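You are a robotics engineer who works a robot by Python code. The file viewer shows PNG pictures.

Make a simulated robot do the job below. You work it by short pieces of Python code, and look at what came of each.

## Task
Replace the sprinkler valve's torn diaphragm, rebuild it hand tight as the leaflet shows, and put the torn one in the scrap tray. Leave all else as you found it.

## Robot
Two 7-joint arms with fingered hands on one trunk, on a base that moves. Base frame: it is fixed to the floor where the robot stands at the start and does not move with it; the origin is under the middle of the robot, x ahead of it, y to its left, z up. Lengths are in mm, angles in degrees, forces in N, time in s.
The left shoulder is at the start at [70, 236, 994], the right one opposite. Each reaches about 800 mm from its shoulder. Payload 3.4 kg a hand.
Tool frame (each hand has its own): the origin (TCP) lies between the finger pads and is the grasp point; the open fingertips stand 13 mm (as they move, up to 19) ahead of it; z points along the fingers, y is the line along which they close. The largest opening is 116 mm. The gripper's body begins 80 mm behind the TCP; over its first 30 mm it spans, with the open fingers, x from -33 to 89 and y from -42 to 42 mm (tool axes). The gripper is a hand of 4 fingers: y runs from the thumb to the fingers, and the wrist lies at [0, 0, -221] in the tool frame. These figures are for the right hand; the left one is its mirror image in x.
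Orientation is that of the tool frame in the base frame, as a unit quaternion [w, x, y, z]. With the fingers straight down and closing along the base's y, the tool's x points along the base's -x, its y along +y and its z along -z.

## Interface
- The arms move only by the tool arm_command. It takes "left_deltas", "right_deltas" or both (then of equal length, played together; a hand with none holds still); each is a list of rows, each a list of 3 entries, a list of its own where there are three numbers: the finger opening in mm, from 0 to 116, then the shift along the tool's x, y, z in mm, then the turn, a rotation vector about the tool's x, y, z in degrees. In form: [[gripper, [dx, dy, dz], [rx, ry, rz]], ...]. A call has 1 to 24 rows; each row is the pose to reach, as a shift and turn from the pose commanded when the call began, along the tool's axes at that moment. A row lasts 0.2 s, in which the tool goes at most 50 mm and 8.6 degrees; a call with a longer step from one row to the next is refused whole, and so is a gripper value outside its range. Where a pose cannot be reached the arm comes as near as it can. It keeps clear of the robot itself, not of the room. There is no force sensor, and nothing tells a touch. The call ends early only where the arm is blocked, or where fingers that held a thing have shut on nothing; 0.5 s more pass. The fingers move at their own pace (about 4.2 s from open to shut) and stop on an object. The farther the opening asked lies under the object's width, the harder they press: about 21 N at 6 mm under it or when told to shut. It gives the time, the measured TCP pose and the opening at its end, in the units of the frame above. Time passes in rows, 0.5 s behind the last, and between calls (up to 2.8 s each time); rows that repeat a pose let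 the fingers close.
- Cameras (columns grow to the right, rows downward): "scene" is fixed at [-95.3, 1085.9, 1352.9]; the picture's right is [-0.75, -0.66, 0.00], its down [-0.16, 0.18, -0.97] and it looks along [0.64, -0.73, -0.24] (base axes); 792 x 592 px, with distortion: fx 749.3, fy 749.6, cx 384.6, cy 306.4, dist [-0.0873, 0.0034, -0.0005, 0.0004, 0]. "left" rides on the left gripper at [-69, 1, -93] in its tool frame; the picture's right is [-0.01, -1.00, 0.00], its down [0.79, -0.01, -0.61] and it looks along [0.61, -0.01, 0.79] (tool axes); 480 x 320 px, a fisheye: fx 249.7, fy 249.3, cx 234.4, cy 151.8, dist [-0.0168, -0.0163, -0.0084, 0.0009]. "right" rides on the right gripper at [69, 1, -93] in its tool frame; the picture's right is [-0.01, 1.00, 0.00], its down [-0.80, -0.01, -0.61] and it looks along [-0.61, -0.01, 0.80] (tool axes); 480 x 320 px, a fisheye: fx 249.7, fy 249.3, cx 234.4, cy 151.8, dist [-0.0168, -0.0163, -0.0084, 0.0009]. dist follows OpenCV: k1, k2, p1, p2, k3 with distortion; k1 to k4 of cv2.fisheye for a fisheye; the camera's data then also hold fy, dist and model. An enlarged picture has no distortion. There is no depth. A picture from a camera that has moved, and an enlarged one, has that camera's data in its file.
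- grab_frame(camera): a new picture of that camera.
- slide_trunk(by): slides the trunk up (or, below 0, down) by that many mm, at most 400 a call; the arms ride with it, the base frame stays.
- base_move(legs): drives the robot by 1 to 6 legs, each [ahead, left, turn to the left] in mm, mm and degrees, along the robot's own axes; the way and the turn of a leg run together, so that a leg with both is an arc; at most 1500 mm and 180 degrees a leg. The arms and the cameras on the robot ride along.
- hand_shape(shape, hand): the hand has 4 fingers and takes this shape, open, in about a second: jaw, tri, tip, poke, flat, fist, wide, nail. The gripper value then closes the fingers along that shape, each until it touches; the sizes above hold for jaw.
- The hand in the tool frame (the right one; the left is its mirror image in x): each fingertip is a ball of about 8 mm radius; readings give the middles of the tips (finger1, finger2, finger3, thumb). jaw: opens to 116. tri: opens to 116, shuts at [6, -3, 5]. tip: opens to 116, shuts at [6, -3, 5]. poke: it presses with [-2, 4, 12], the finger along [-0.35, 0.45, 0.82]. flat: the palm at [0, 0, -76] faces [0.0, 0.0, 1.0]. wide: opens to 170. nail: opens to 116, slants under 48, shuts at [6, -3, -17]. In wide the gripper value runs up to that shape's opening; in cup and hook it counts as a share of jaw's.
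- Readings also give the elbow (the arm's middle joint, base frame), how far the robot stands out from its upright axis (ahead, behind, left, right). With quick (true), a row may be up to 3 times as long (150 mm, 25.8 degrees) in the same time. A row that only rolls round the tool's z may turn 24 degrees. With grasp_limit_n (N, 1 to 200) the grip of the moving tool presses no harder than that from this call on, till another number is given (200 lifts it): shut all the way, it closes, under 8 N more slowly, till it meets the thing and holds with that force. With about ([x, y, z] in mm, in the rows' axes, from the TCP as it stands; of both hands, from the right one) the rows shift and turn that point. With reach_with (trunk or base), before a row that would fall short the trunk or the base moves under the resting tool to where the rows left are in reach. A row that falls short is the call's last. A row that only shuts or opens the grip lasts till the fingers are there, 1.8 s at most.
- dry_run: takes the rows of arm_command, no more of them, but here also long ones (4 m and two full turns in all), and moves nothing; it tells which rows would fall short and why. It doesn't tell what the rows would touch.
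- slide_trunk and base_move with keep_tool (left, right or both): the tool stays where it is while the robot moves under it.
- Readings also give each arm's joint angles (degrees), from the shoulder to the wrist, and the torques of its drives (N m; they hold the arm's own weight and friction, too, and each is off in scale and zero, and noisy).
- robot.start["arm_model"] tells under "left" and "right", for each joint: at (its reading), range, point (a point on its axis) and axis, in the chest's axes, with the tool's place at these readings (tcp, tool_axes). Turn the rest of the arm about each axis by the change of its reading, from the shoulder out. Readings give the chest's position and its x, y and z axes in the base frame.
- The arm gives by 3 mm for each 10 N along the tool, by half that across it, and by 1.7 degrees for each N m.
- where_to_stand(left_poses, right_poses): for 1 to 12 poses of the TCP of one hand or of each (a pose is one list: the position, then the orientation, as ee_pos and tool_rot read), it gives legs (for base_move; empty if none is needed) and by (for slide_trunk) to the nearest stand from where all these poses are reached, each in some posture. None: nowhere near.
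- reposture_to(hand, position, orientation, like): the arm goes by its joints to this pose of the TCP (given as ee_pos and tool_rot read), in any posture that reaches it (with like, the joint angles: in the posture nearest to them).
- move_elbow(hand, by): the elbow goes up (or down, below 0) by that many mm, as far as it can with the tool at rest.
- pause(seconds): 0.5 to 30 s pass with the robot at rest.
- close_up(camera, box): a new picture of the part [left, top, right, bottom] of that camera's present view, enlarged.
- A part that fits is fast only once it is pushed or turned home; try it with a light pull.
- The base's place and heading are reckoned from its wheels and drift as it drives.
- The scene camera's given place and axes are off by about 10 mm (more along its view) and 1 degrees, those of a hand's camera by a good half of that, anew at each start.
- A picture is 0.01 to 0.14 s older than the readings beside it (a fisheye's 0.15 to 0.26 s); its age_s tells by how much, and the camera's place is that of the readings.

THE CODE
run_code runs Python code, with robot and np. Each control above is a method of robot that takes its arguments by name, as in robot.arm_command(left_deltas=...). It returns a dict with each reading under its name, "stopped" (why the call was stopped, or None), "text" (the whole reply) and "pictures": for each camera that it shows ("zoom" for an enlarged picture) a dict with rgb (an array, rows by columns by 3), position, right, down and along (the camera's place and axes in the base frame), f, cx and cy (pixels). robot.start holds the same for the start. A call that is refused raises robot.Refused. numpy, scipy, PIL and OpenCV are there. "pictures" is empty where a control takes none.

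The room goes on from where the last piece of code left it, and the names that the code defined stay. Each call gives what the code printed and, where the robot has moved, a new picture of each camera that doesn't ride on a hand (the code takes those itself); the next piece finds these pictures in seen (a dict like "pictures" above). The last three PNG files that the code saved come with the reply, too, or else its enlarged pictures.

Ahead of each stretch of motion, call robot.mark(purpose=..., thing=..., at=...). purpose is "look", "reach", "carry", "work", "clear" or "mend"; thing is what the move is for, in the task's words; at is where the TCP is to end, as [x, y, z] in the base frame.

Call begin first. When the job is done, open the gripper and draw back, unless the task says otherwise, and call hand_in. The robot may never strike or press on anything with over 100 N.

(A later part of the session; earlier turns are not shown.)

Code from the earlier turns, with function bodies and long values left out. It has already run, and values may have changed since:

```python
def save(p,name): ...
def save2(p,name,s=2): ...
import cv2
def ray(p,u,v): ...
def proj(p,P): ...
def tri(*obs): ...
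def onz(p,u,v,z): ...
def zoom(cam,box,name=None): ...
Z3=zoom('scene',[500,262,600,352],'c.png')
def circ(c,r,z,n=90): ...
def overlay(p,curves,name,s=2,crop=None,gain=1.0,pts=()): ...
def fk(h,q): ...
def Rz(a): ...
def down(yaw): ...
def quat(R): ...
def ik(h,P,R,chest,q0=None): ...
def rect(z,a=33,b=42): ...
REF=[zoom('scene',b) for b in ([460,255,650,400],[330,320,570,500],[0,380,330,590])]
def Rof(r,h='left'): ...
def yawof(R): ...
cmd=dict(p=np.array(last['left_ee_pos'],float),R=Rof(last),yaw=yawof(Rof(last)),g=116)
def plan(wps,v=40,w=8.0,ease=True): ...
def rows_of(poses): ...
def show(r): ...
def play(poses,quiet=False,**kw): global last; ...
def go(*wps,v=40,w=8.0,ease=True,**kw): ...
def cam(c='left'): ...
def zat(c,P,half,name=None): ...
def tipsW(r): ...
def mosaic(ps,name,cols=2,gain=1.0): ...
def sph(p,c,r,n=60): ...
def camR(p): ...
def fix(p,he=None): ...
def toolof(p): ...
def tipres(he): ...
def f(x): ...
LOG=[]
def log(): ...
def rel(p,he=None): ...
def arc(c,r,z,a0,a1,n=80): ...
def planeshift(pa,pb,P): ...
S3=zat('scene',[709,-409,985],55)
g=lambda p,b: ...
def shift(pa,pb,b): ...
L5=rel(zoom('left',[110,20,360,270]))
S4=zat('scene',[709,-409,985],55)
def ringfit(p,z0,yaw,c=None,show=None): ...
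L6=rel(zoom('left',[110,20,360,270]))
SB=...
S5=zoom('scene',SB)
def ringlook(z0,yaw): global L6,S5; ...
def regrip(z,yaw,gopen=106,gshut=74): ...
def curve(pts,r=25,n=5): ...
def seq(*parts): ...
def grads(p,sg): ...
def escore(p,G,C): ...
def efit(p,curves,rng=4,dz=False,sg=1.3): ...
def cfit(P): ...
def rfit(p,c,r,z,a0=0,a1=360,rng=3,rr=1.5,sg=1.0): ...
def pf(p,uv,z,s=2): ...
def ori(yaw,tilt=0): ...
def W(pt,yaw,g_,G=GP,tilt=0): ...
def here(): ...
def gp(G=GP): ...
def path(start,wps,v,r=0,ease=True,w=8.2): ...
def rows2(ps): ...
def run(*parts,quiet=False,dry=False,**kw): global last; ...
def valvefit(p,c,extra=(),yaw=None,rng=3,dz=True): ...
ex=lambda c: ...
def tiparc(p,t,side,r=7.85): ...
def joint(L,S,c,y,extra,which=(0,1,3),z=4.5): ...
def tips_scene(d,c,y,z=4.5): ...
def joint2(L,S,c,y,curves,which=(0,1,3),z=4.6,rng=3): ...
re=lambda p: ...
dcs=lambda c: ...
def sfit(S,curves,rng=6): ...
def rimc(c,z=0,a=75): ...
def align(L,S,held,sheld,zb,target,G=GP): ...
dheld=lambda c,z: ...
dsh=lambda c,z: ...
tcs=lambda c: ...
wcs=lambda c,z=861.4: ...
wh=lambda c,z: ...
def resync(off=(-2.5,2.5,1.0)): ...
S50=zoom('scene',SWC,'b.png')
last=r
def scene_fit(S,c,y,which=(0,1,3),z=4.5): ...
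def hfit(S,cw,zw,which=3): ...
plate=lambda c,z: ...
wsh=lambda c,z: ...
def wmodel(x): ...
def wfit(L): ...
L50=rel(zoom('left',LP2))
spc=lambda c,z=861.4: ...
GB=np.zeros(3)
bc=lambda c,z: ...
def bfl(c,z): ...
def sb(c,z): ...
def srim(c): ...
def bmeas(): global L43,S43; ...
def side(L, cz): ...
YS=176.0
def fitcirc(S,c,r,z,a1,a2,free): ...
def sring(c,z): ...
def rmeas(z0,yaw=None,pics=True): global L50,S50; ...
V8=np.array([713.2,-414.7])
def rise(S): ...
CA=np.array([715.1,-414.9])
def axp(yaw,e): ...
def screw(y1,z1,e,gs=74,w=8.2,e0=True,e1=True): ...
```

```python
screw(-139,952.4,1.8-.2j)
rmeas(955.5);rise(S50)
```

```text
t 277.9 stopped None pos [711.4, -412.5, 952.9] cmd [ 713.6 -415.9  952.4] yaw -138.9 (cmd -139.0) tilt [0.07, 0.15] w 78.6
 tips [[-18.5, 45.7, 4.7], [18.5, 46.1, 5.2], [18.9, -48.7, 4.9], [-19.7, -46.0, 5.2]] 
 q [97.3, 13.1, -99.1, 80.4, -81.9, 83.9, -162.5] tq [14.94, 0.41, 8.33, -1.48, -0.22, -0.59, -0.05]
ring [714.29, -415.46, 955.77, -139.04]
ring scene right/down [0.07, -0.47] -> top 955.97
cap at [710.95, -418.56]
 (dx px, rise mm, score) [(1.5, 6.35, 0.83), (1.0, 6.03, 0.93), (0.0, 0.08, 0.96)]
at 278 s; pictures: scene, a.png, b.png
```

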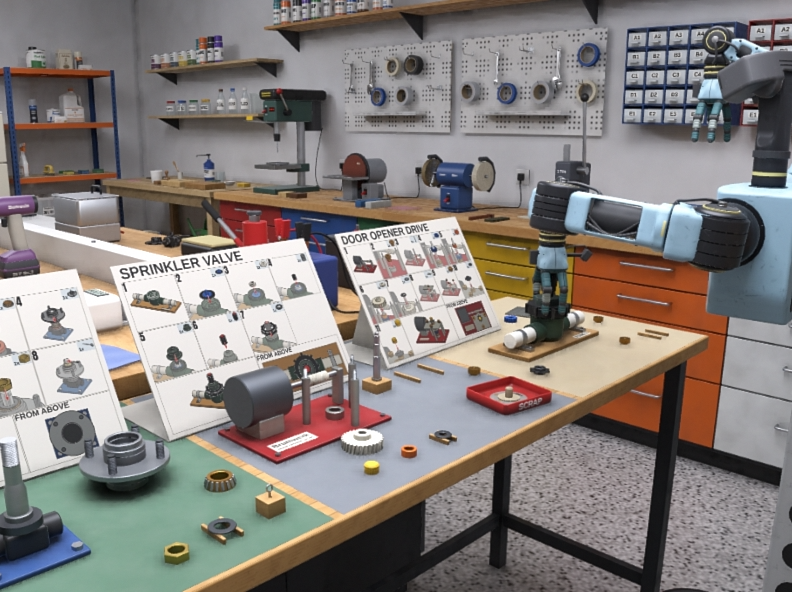

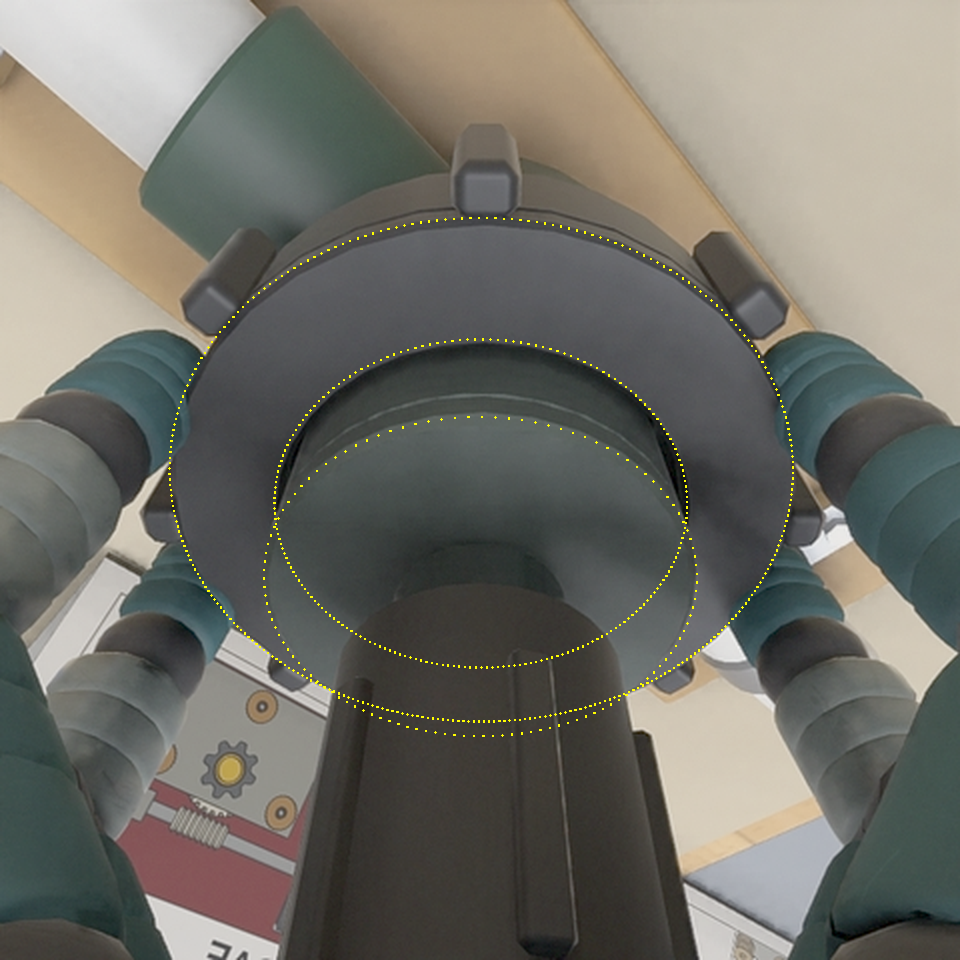

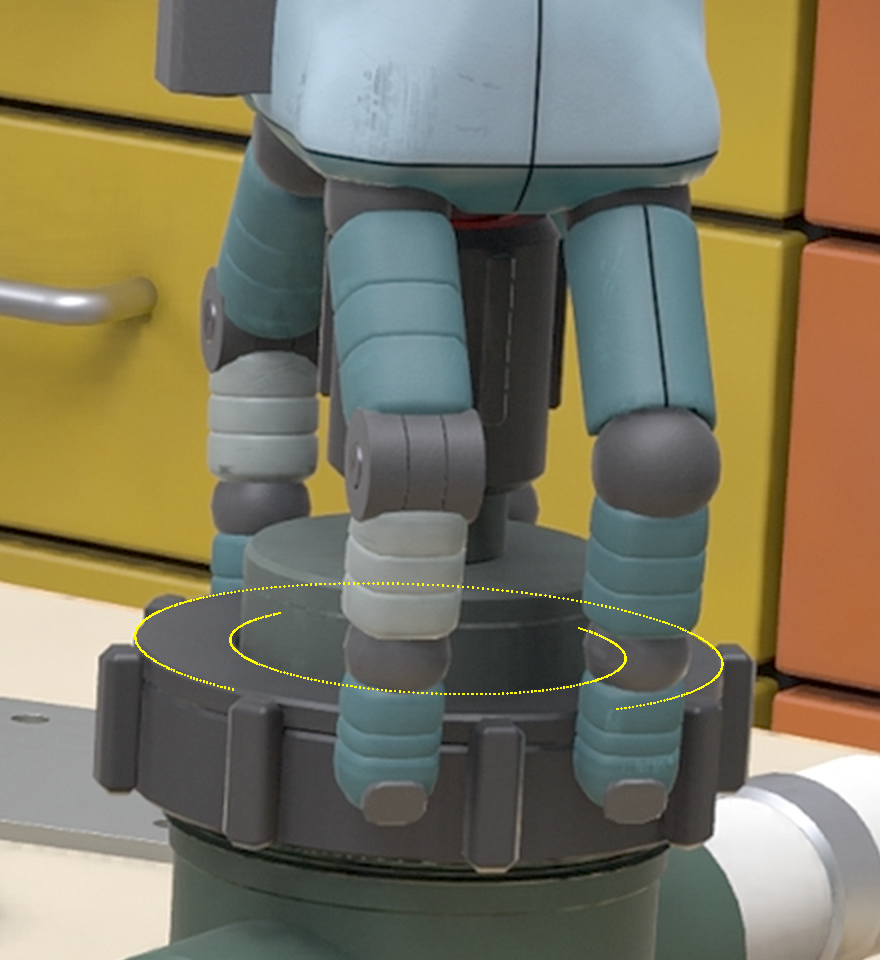

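```python
V=np.array([713.9,-415.0])
regrip(955.0,176)
rmeas(955.8);rise(S50)
```

```text
t 285.4 stopped None pos [710.3, -410.9, 955.9] cmd [ 713.9 -415.   955. ] yaw 176.1 (cmd 176.0) tilt [-0.12, -0.23] w 78.5
 tips [[-19.3, 46.8, 4.8], [18.5, 46.9, 5.3], [19.2, -47.1, 5.7], [-18.6, -47.1, 3.6]] 
 q [113.3, 7.9, -120.0, 80.6, -61.0, 69.9, 147.3] tq [15.67, 2.05, 8.16, -2.4, 0.05, -0.77, 0.0]
ring [713.67, -415.33, 956.13, 176.09]
ring scene right/down [0.17, -0.32] -> top 956.12
cap at [717.5, -415.56]
 (dx px, rise mm, score) [(1.5, 6.35, 0.82), (0.5, 5.95, 0.83), (-0.25, 0.08, 0.96)]
at 285 s; pictures: scene, a.png, b.png
```

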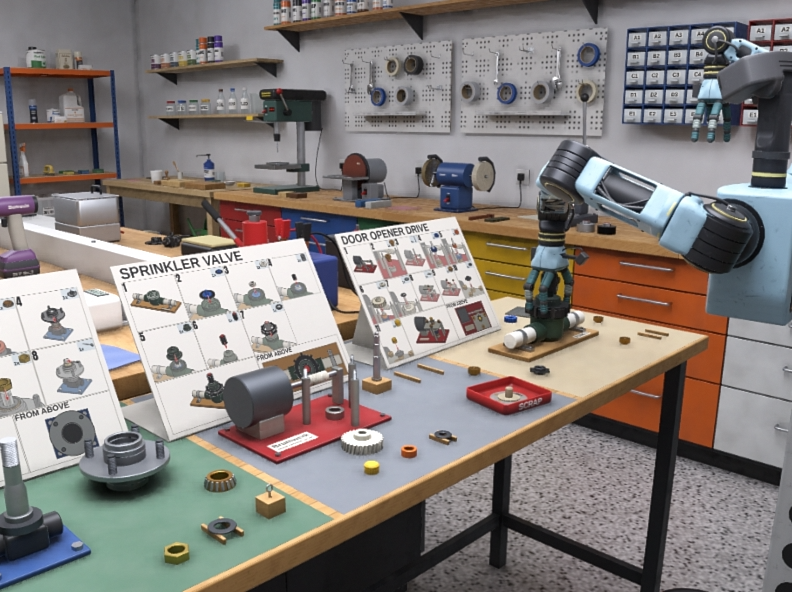

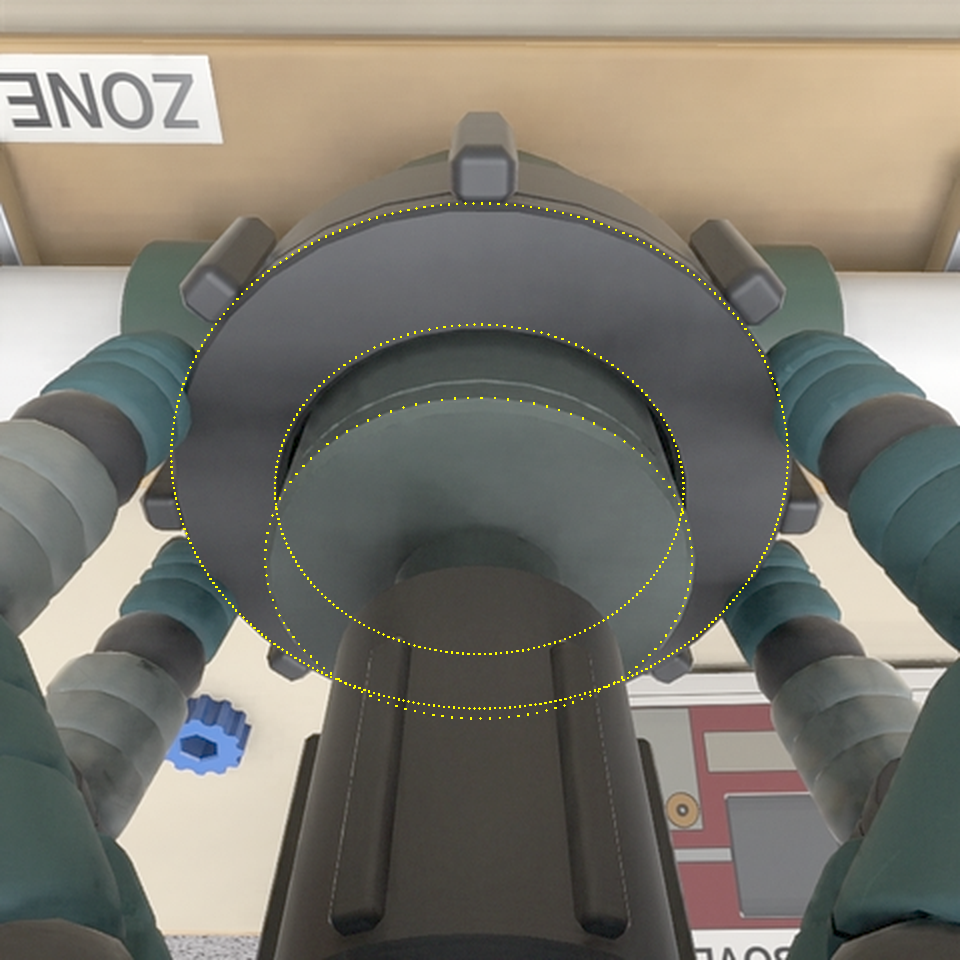

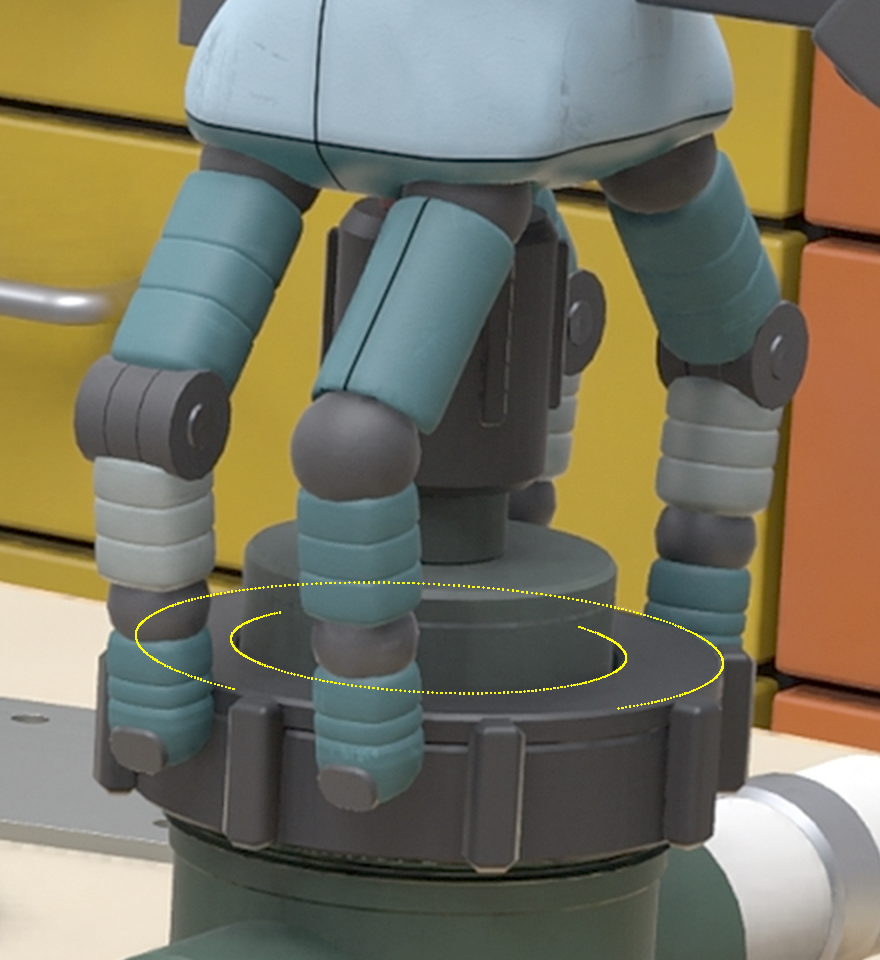

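```python
screw(-139,952.2,1.2+0j)
rmeas(953.3,pics=False);rise(S50);mosaic([S50,L50],'a.png',gain=1.4)
```

```text
t 294.8 stopped None pos [710.6, -412.7, 953.6] cmd [ 714.2 -415.7  952.2] yaw -139.0 (cmd -139.0) tilt [-0.15, 0.07] w 78.6
 tips [[-19.3, 46.8, 4.8], [19.6, 48.8, 5.0], [18.7, -48.0, 4.3], [-19.2, -47.2, 4.6]] 
 q [97.1, 13.2, -99.0, 80.2, -81.9, 83.9, -162.9] tq [16.71, 0.21, 10.05, -1.81, -0.58, -1.09, -0.06]
ring [714.75, -415.69, 953.74, -138.1]
ring scene right/down [0.01, -0.0] -> top 953.30
cap at [710.71, -419.03]
 (dx px, rise mm, score) [(3.0, 3.73, 0.91), (1.0, 3.41, 0.95), (-0.5, 0.0, 0.96)]
at 295 s; pictures: scene, a.png
```

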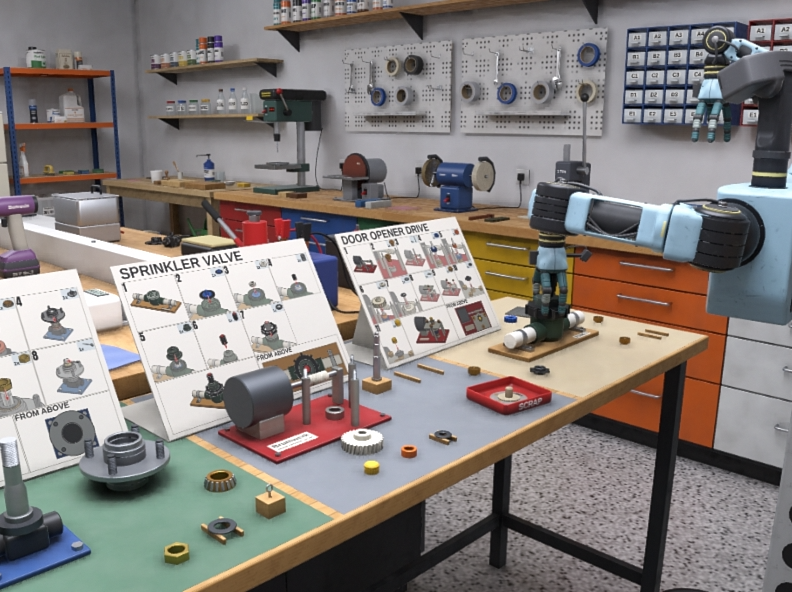

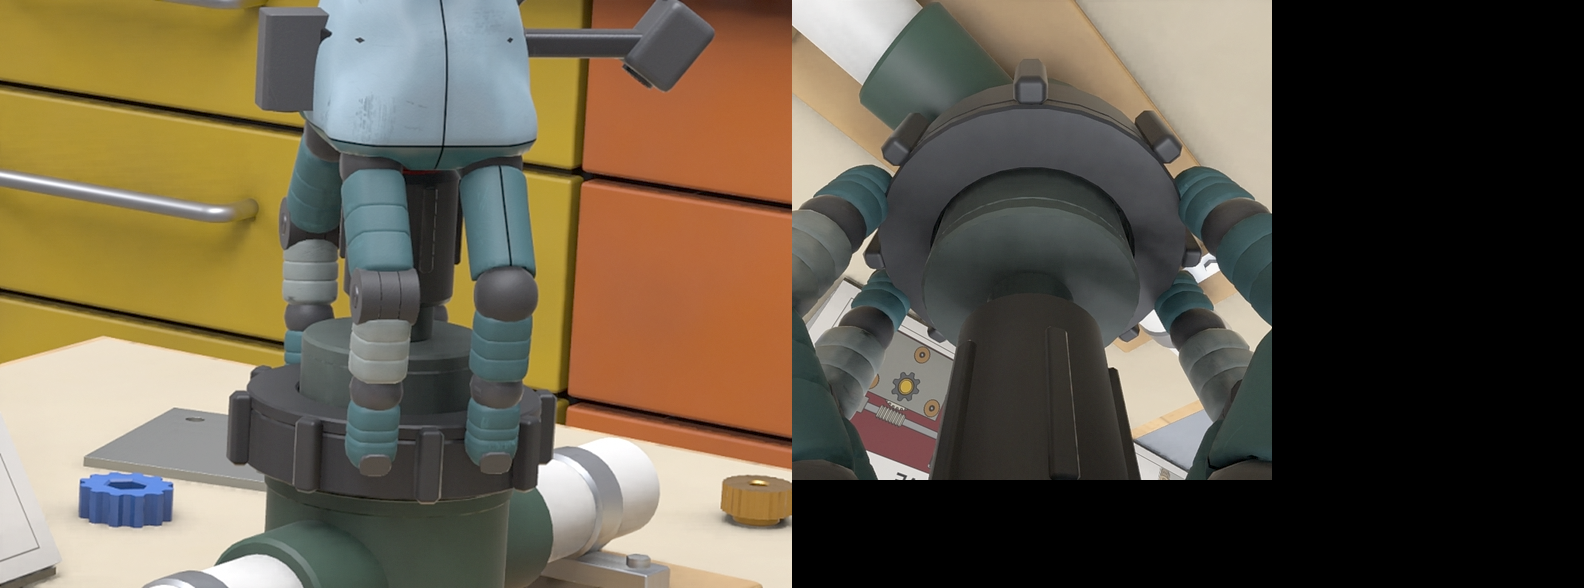

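```python
CA=np.array([715.3,-415.0]);V=np.array([713.8,-415.2])
regrip(954.8,176.6)
rf=rmeas(953.5,pics=False);assert abs(rf[3]-176.6)<3 and last['left_gripper_width']<81
screw(-138.4,952.2,1.2+0j)
rmeas(950.8,pics=False);rise(S50);mosaic([S50,L50],'a.png',gain=1.4)
```

```text
t 302.7 stopped None pos [709.9, -410.9, 955.9] cmd [ 713.8 -415.2  954.8] yaw 176.4 (cmd 176.6) tilt [-0.11, 0.12] w 78.8
 tips [[-18.0, 46.8, 5.3], [19.2, 46.5, 4.6], [19.4, -47.6, 5.3], [-19.0, -46.0, 4.2]] 
 q [113.5, 7.6, -120.5, 80.5, -60.7, 69.7, 147.7] tq [15.66, 0.66, 8.2, -2.95, 0.08, -0.71, 0.02]
ring [714.11, -415.38, 953.46, 177.34]
ring scene right/down [0.31, 0.01] -> top 953.49
cap at [718.14, -415.5]
t 312.1 stopped None pos [711.3, -411.5, 953.1] cmd [ 714.4 -415.8  952.2] yaw -138.4 (cmd -138.4) tilt [-0.25, 0.03] w 78.8
 tips [[-18.0, 46.8, 5.3], [19.9, 49.0, 5.0], [18.7, -47.7, 5.0], [-18.1, -46.6, 4.8]] 
 q [96.4, 13.2, -98.3, 80.1, -82.5, 84.5, -162.4] tq [15.77, 0.1, 8.31, -1.48, -0.64, -0.55, -0.06]
ring [714.94, -415.82, 951.25, -137.65]
ring scene right/down [0.09, -0.07] -> top 950.87
cap at [711.37, -418.93]
 (dx px, rise mm, score) [(3.75, 1.19, 0.95), (0.75, 0.79, 0.98), (-0.75, 0.08, 0.97)]
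at 312 s; pictures: scene, a.png
```

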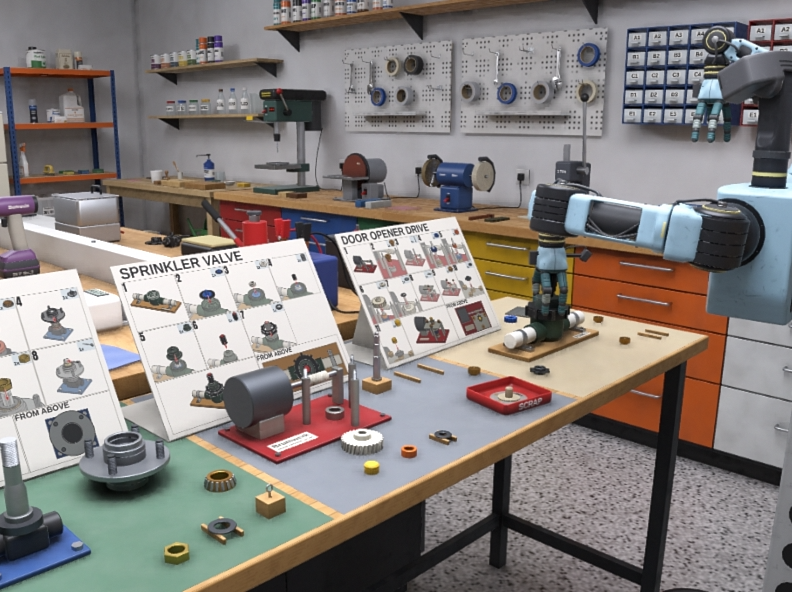

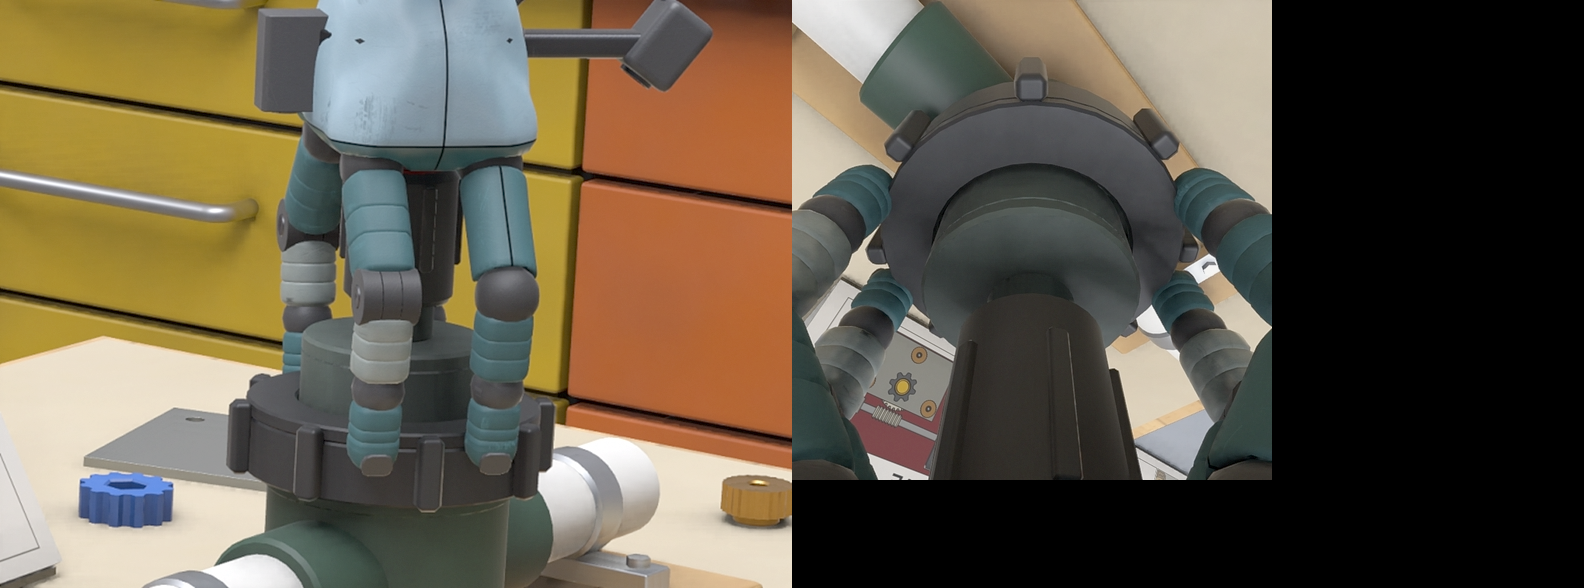

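```python
V=axp(87.3,1.2+0j)
regrip(952.6,87.3)
rf=rmeas(950.9,pics=False);assert abs(rf[3]-87.3)<3 and last['left_gripper_width']<81
screw(87.3-115,951.7,1.2+0j)
rmeas(950,pics=False);mosaic([S50,L50],'a.png',gain=1.4)
```

```text
t 319.0 stopped None pos [713.6, -411.4, 953.1] cmd [ 715.4 -413.8  952.6] yaw 87.2 (cmd 87.3) tilt [-0.09, -0.24] w 78.1
 tips [[-18.2, 47.1, 4.1], [19.8, 48.4, 4.7], [18.6, -47.6, 5.2], [-19.3, -45.5, 4.5]] 
 q [106.2, 11.2, -111.0, 80.3, -70.8, 75.7, 60.9] tq [16.08, 0.88, 8.58, -1.68, 0.05, -0.45, 0.02]
ring [713.86, -413.68, 951.31, 87.51]
ring scene right/down [-3.45, -4.68] -> top 955.58
cap at [715.43, -410.8]
t 322.9 stopped None pos [712.7, -413.3, 953.0] cmd [ 716.4 -415.6  951.7] yaw -27.7 (cmd -27.7) tilt [-0.14, -0.08] w 78.9
 tips [[-19.6, 47.1, 4.7], [19.0, 48.0, 4.8], [18.6, -47.6, 5.2], [-18.6, -45.7, 4.0]] 
 q [100.0, 12.6, -102.9, 79.6, -78.2, 81.2, -52.6] tq [17.18, 2.79, 8.92, -2.41, -1.09, -0.6, -0.11]
ring [716.31, -414.23, 949.9, -27.13]
ring scene right/down [0.07, 0.12] -> top 949.88
cap at [720.75, -419.93]
at 323 s; pictures: scene, a.png
```

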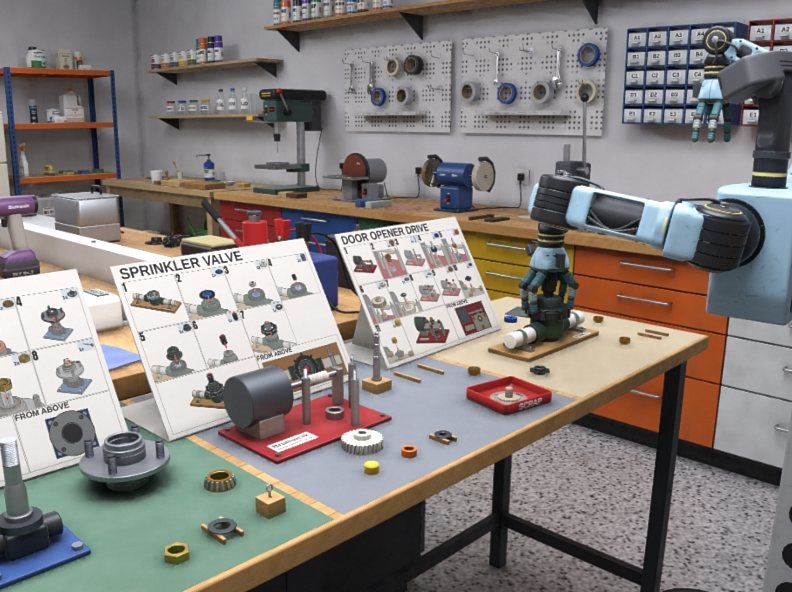

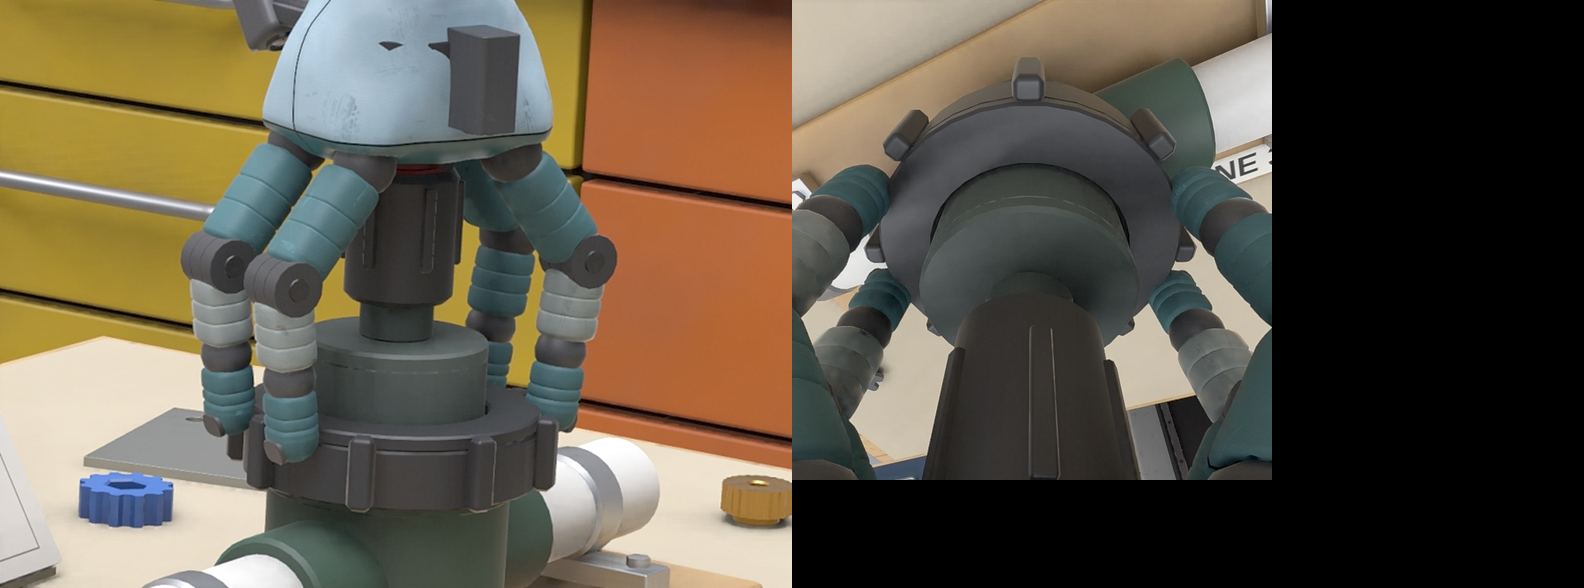

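```python
CA=np.array([715.2,-414.4])
screw(-53,951.6,1.2+0j,w=5)
rmeas(949.7,yaw=-50,pics=False);rise(S50);mosaic([S50,L50],'a.png',gain=1.4)
```

```text
t 325.0 stopped None pos [712.0, -412.8, 952.3] cmd [ 715.9 -415.4  951.6] yaw -52.1 (cmd -53.0) tilt [-0.16, 0.2] w 78.5
 tips [[-19.6, 47.1, 4.7], [19.0, 48.0, 4.8], [19.3, -48.2, 5.0], [-18.6, -45.7, 4.0]] 
 q [99.9, 12.3, -102.8, 79.5, -78.4, 81.6, -76.8] tq [15.96, 0.18, 8.37, -1.55, -0.76, -0.83, -0.43]
ring [716.45, -414.65, 950.16, -50.53]
ring scene right/down [0.09, -0.11] -> top 949.81
cap at [720.02, -420.15]
 (dx px, rise mm, score) [(-2.0, 0.0, 0.91), (-0.5, 0.0, 0.72), (-14.0, 14.21, 0.59)]
at 325 s; pictures: scene, a.png
```

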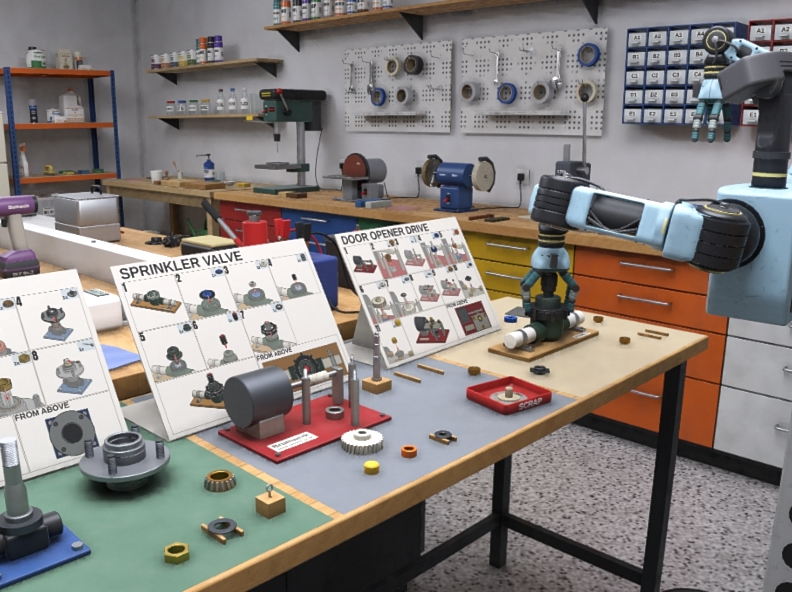

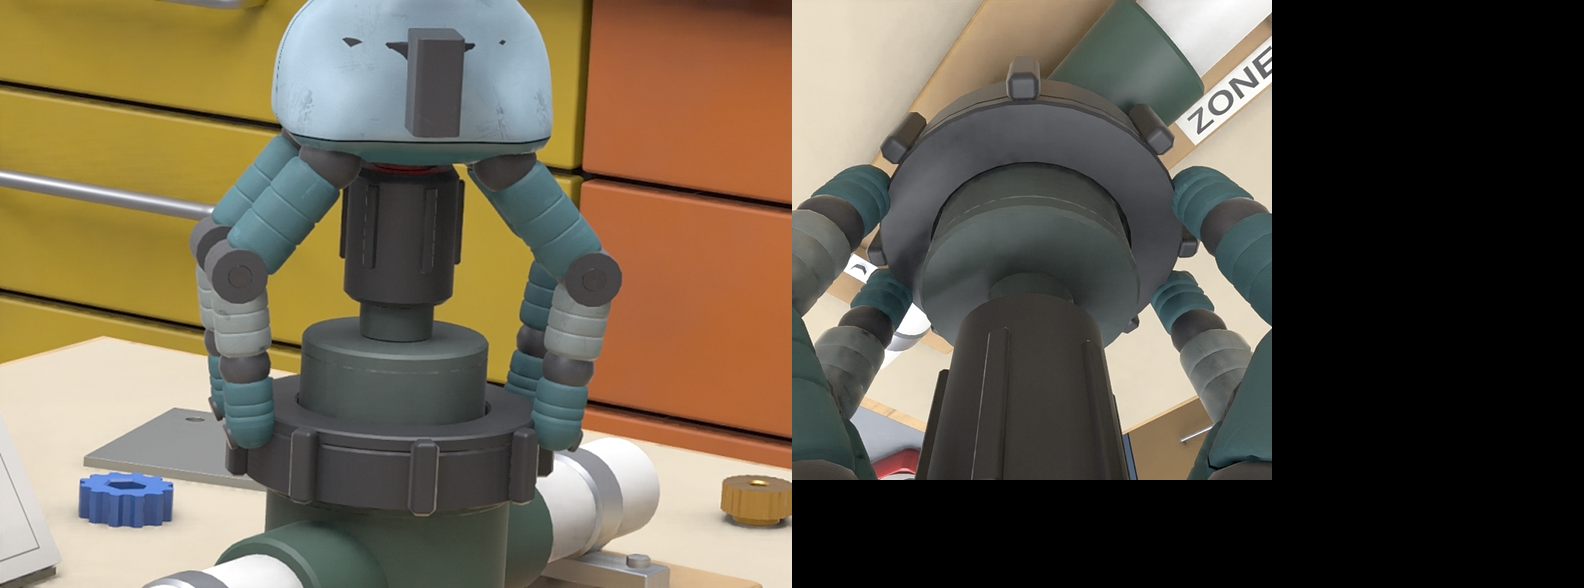

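```python
S50a=S50
screw(-60,951.6,1.2+0j,w=2.5)
rmeas(949.7,yaw=-53,pics=False);rise(S50);print(shift(S50a,S50,[400,435,450,520]));mosaic([S50,L50],'a.png',gain=1.4)
```

```text
t 326.5 stopped None pos [712.2, -412.5, 952.8] cmd [ 715.8 -415.4  951.6] yaw -57.9 (cmd -60.0) tilt [-0.09, 0.31] w 77.9
 tips [[-19.7, 46.5, 5.5], [20.0, 47.1, 5.9], [19.3, -48.2, 5.0], [-19.9, -46.7, 5.1]] 
 q [99.7, 12.6, -102.3, 79.9, -78.8, 81.8, -82.6] tq [16.93, 0.4, 8.81, -1.48, -0.94, -0.09, -0.76]
ring [715.85, -414.99, 949.32, -51.7]
ring scene right/down [0.05, -0.03] -> top 949.73
cap at [717.74, -418.34]
 (dx px, rise mm, score) [(-2.0, 0.0, 0.91), (-7.25, 0.4, 0.74), (-15.0, 13.33, 0.55)]
(0.0, 0.0, 1.0)
at 327 s; pictures: scene, a.png
```

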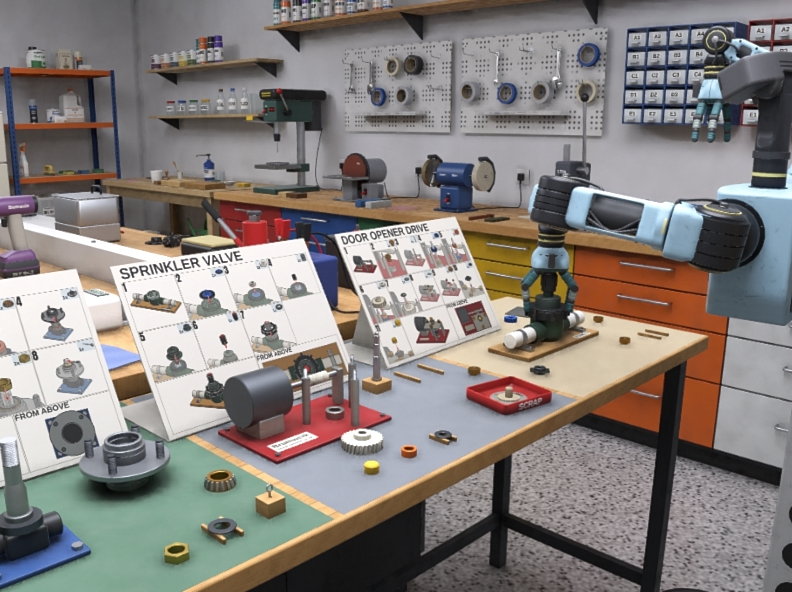

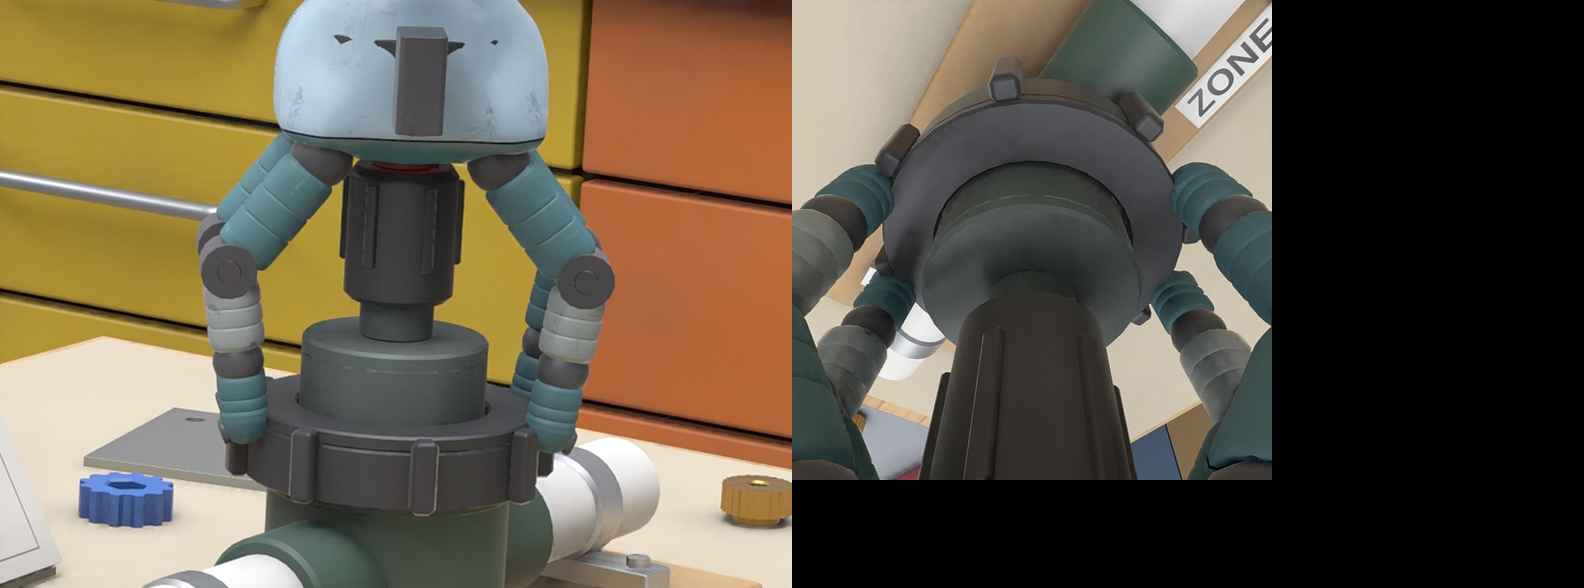

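```python
S50b=S50
P=axp(-57,1.2+0j)
play([(np.r_[P,953.3],-57,74),(np.r_[P,955],-57,74)])
Sp=zoom('scene',SB);sh=shift(S50b,Sp,[400,435,450,520]);print('ring under pull',sh);assert abs(sh[1])<1
robot.mark(purpose='clear',thing='sprinkler valve',at=[640,-340,1120])
r=play([(np.r_[P,954.5],-57,104)],quiet=True);print(r['left_gripper_width'])
wp=[W([*P,1075],-57,104,G=GB),W([*P,1105],-52,104,G=GB),W([620,-320,1130],-15,104,G=GB)]
run((wp,28,28))
F0=zoom('scene',[500,262,600,352]);mosaic([Z3,F0],'a.png',gain=1.2)
FS=[zoom('scene',b) for b in ([460,255,650,400],[330,320,570,500],[0,380,330,590])]
mosaic([REF[0],FS[0]],'b.png');mosaic([REF[1],FS[1],REF[2],FS[2]],'c.png')
```

```text
t 327.6 stopped None pos [711.9, -412.9, 953.6] cmd [ 715.9 -415.4  955. ] yaw -56.6 (cmd -57.0) tilt [-0.05, 0.16] w 78.2
 tips [[-19.7, 46.5, 5.5], [20.0, 47.1, 5.9], [19.3, -48.2, 5.0], [-18.9, -45.5, 5.6]] 
 q [99.8, 12.7, -102.3, 80.1, -78.8, 81.8, -81.0] tq [19.21, 1.36, 11.01, -2.2, -0.79, -0.25, -0.27]
ring under pull (0.0, 0.0, 1.0)
104.7
t 331.8 stopped None pos [617.0, -316.7, 1131.3] cmd [ 620. -320. 1130.] yaw -14.9 (cmd -15.0) tilt [0.0, 0.0] w 104.1
 tips [[-19.1, 60.5, 4.4], [18.3, 60.0, 4.3], [19.4, -60.3, 5.6], [-18.4, -59.9, 4.8]] 
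 q [122.1, 36.6, -93.5, 105.9, -60.9, 97.7, -34.4] tq [12.01, -0.44, 7.8, -2.03, 0.11, -0.05, 0.01]
at 332 s; pictures: scene, a.png, b.png, c.png
```

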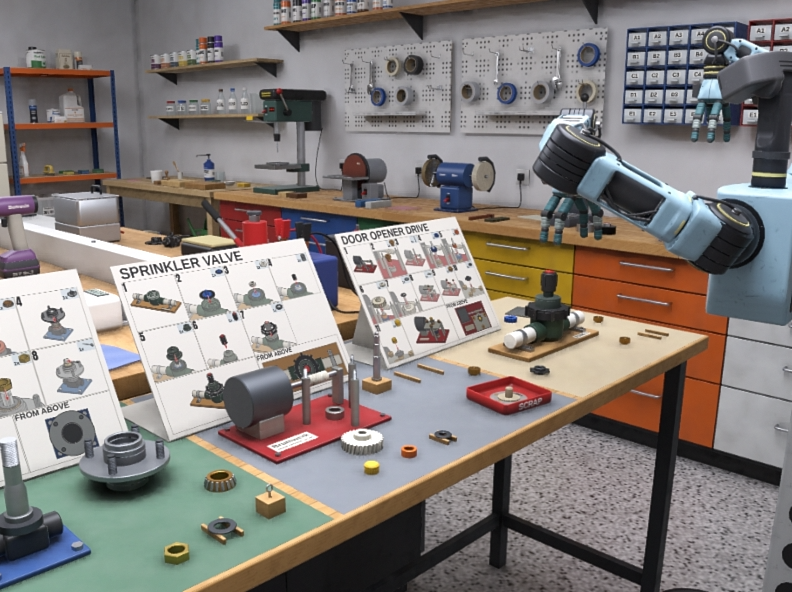

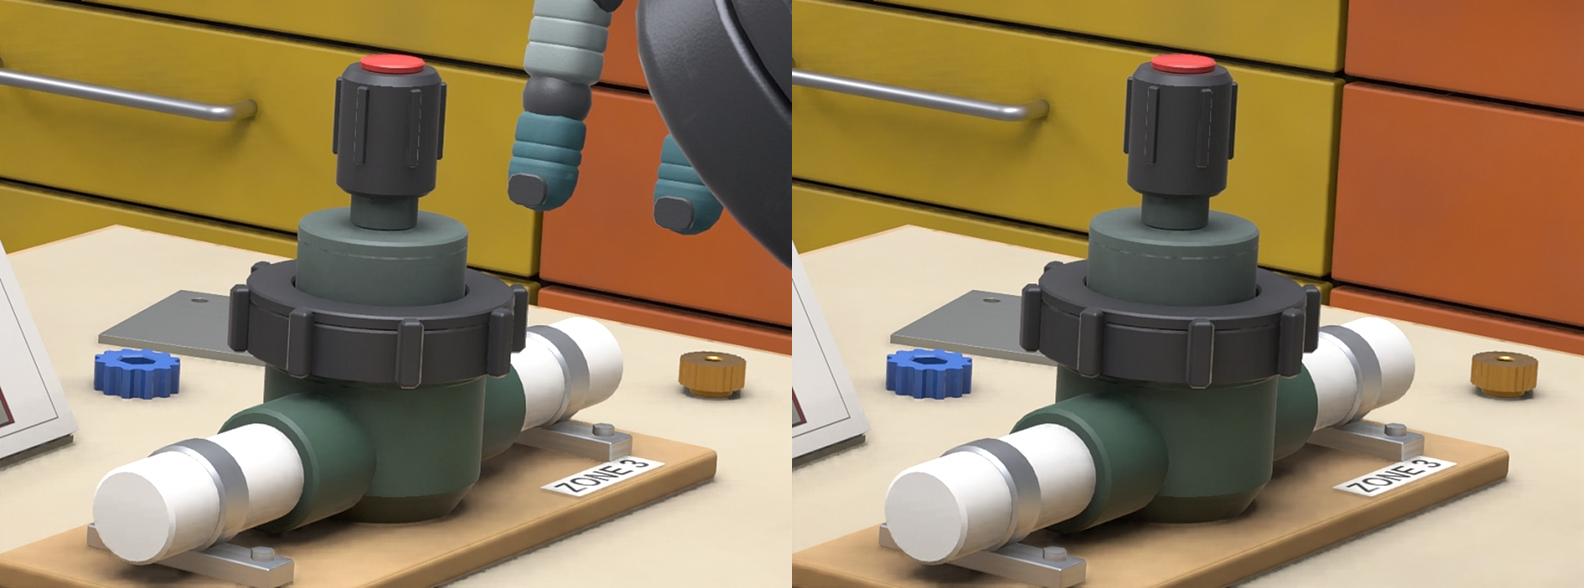

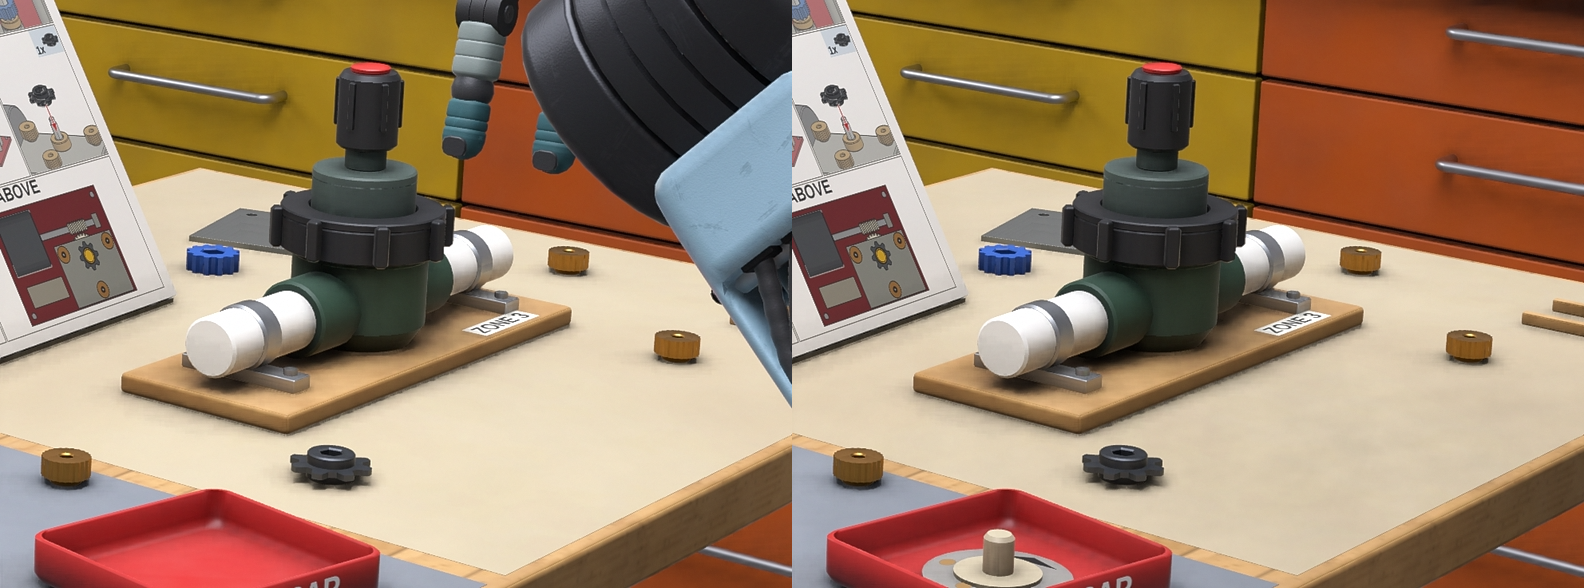

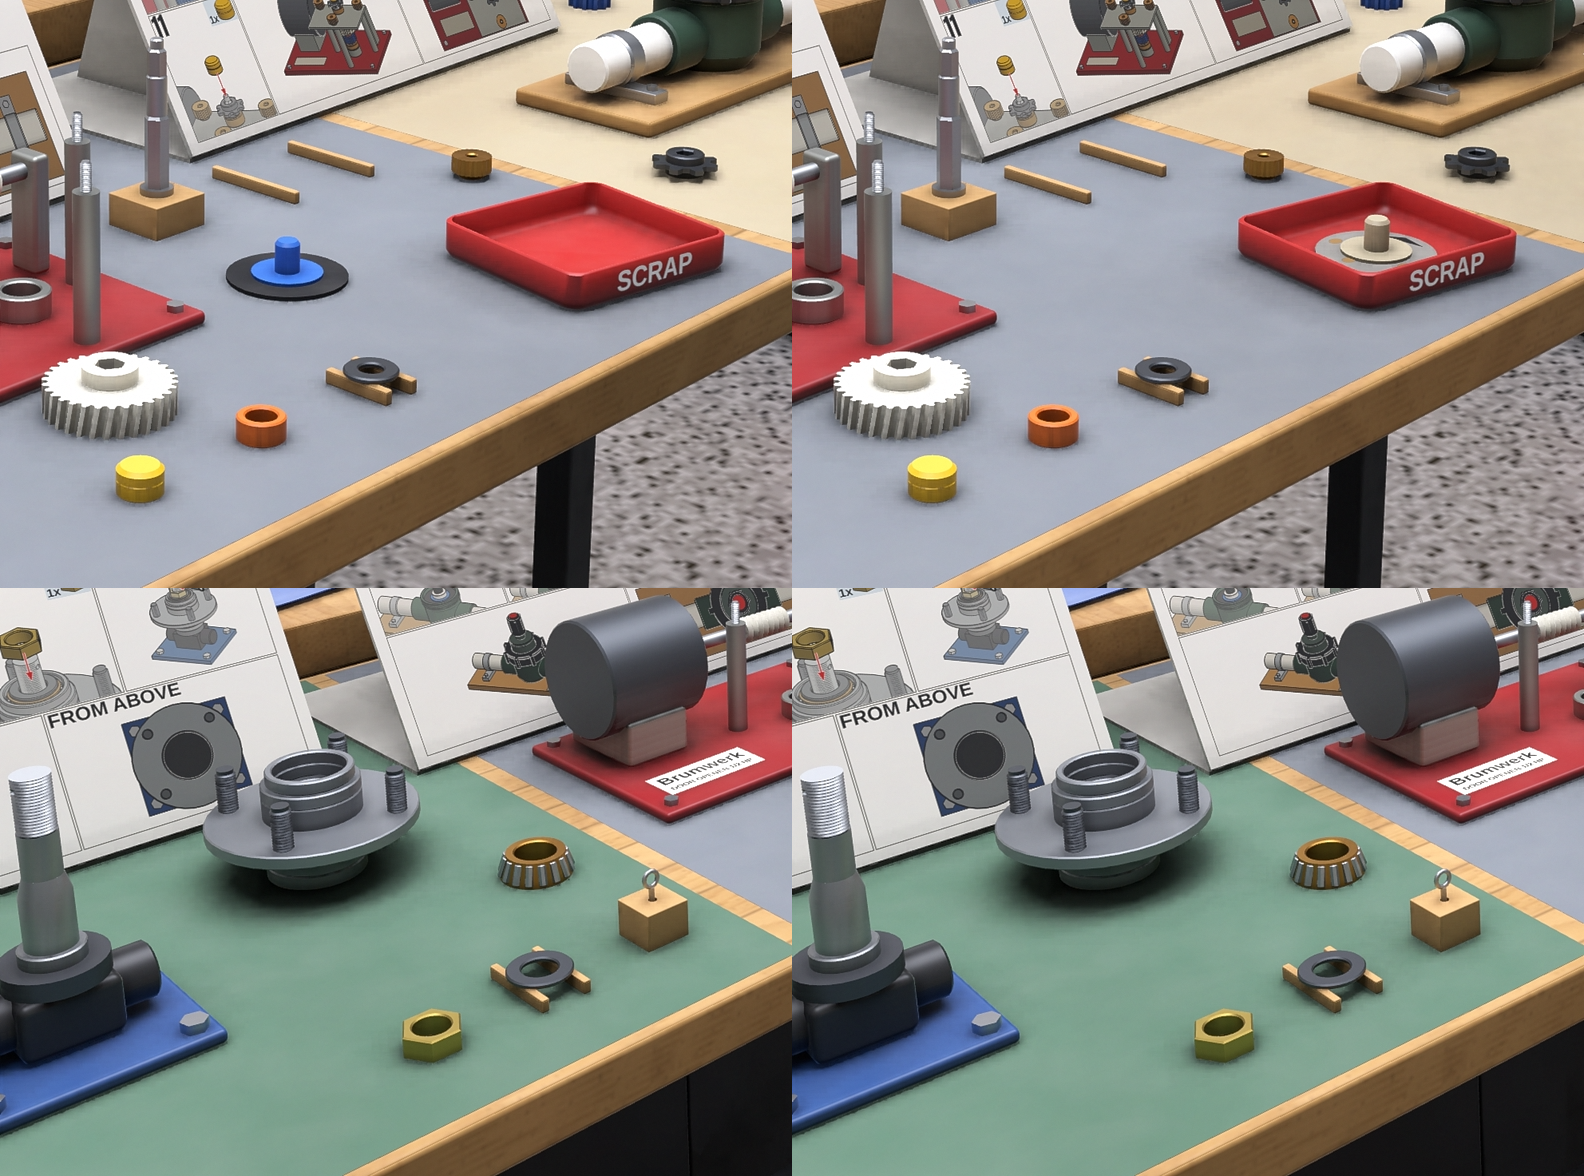

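Request:
hand_in()

```text
Handed in.
```

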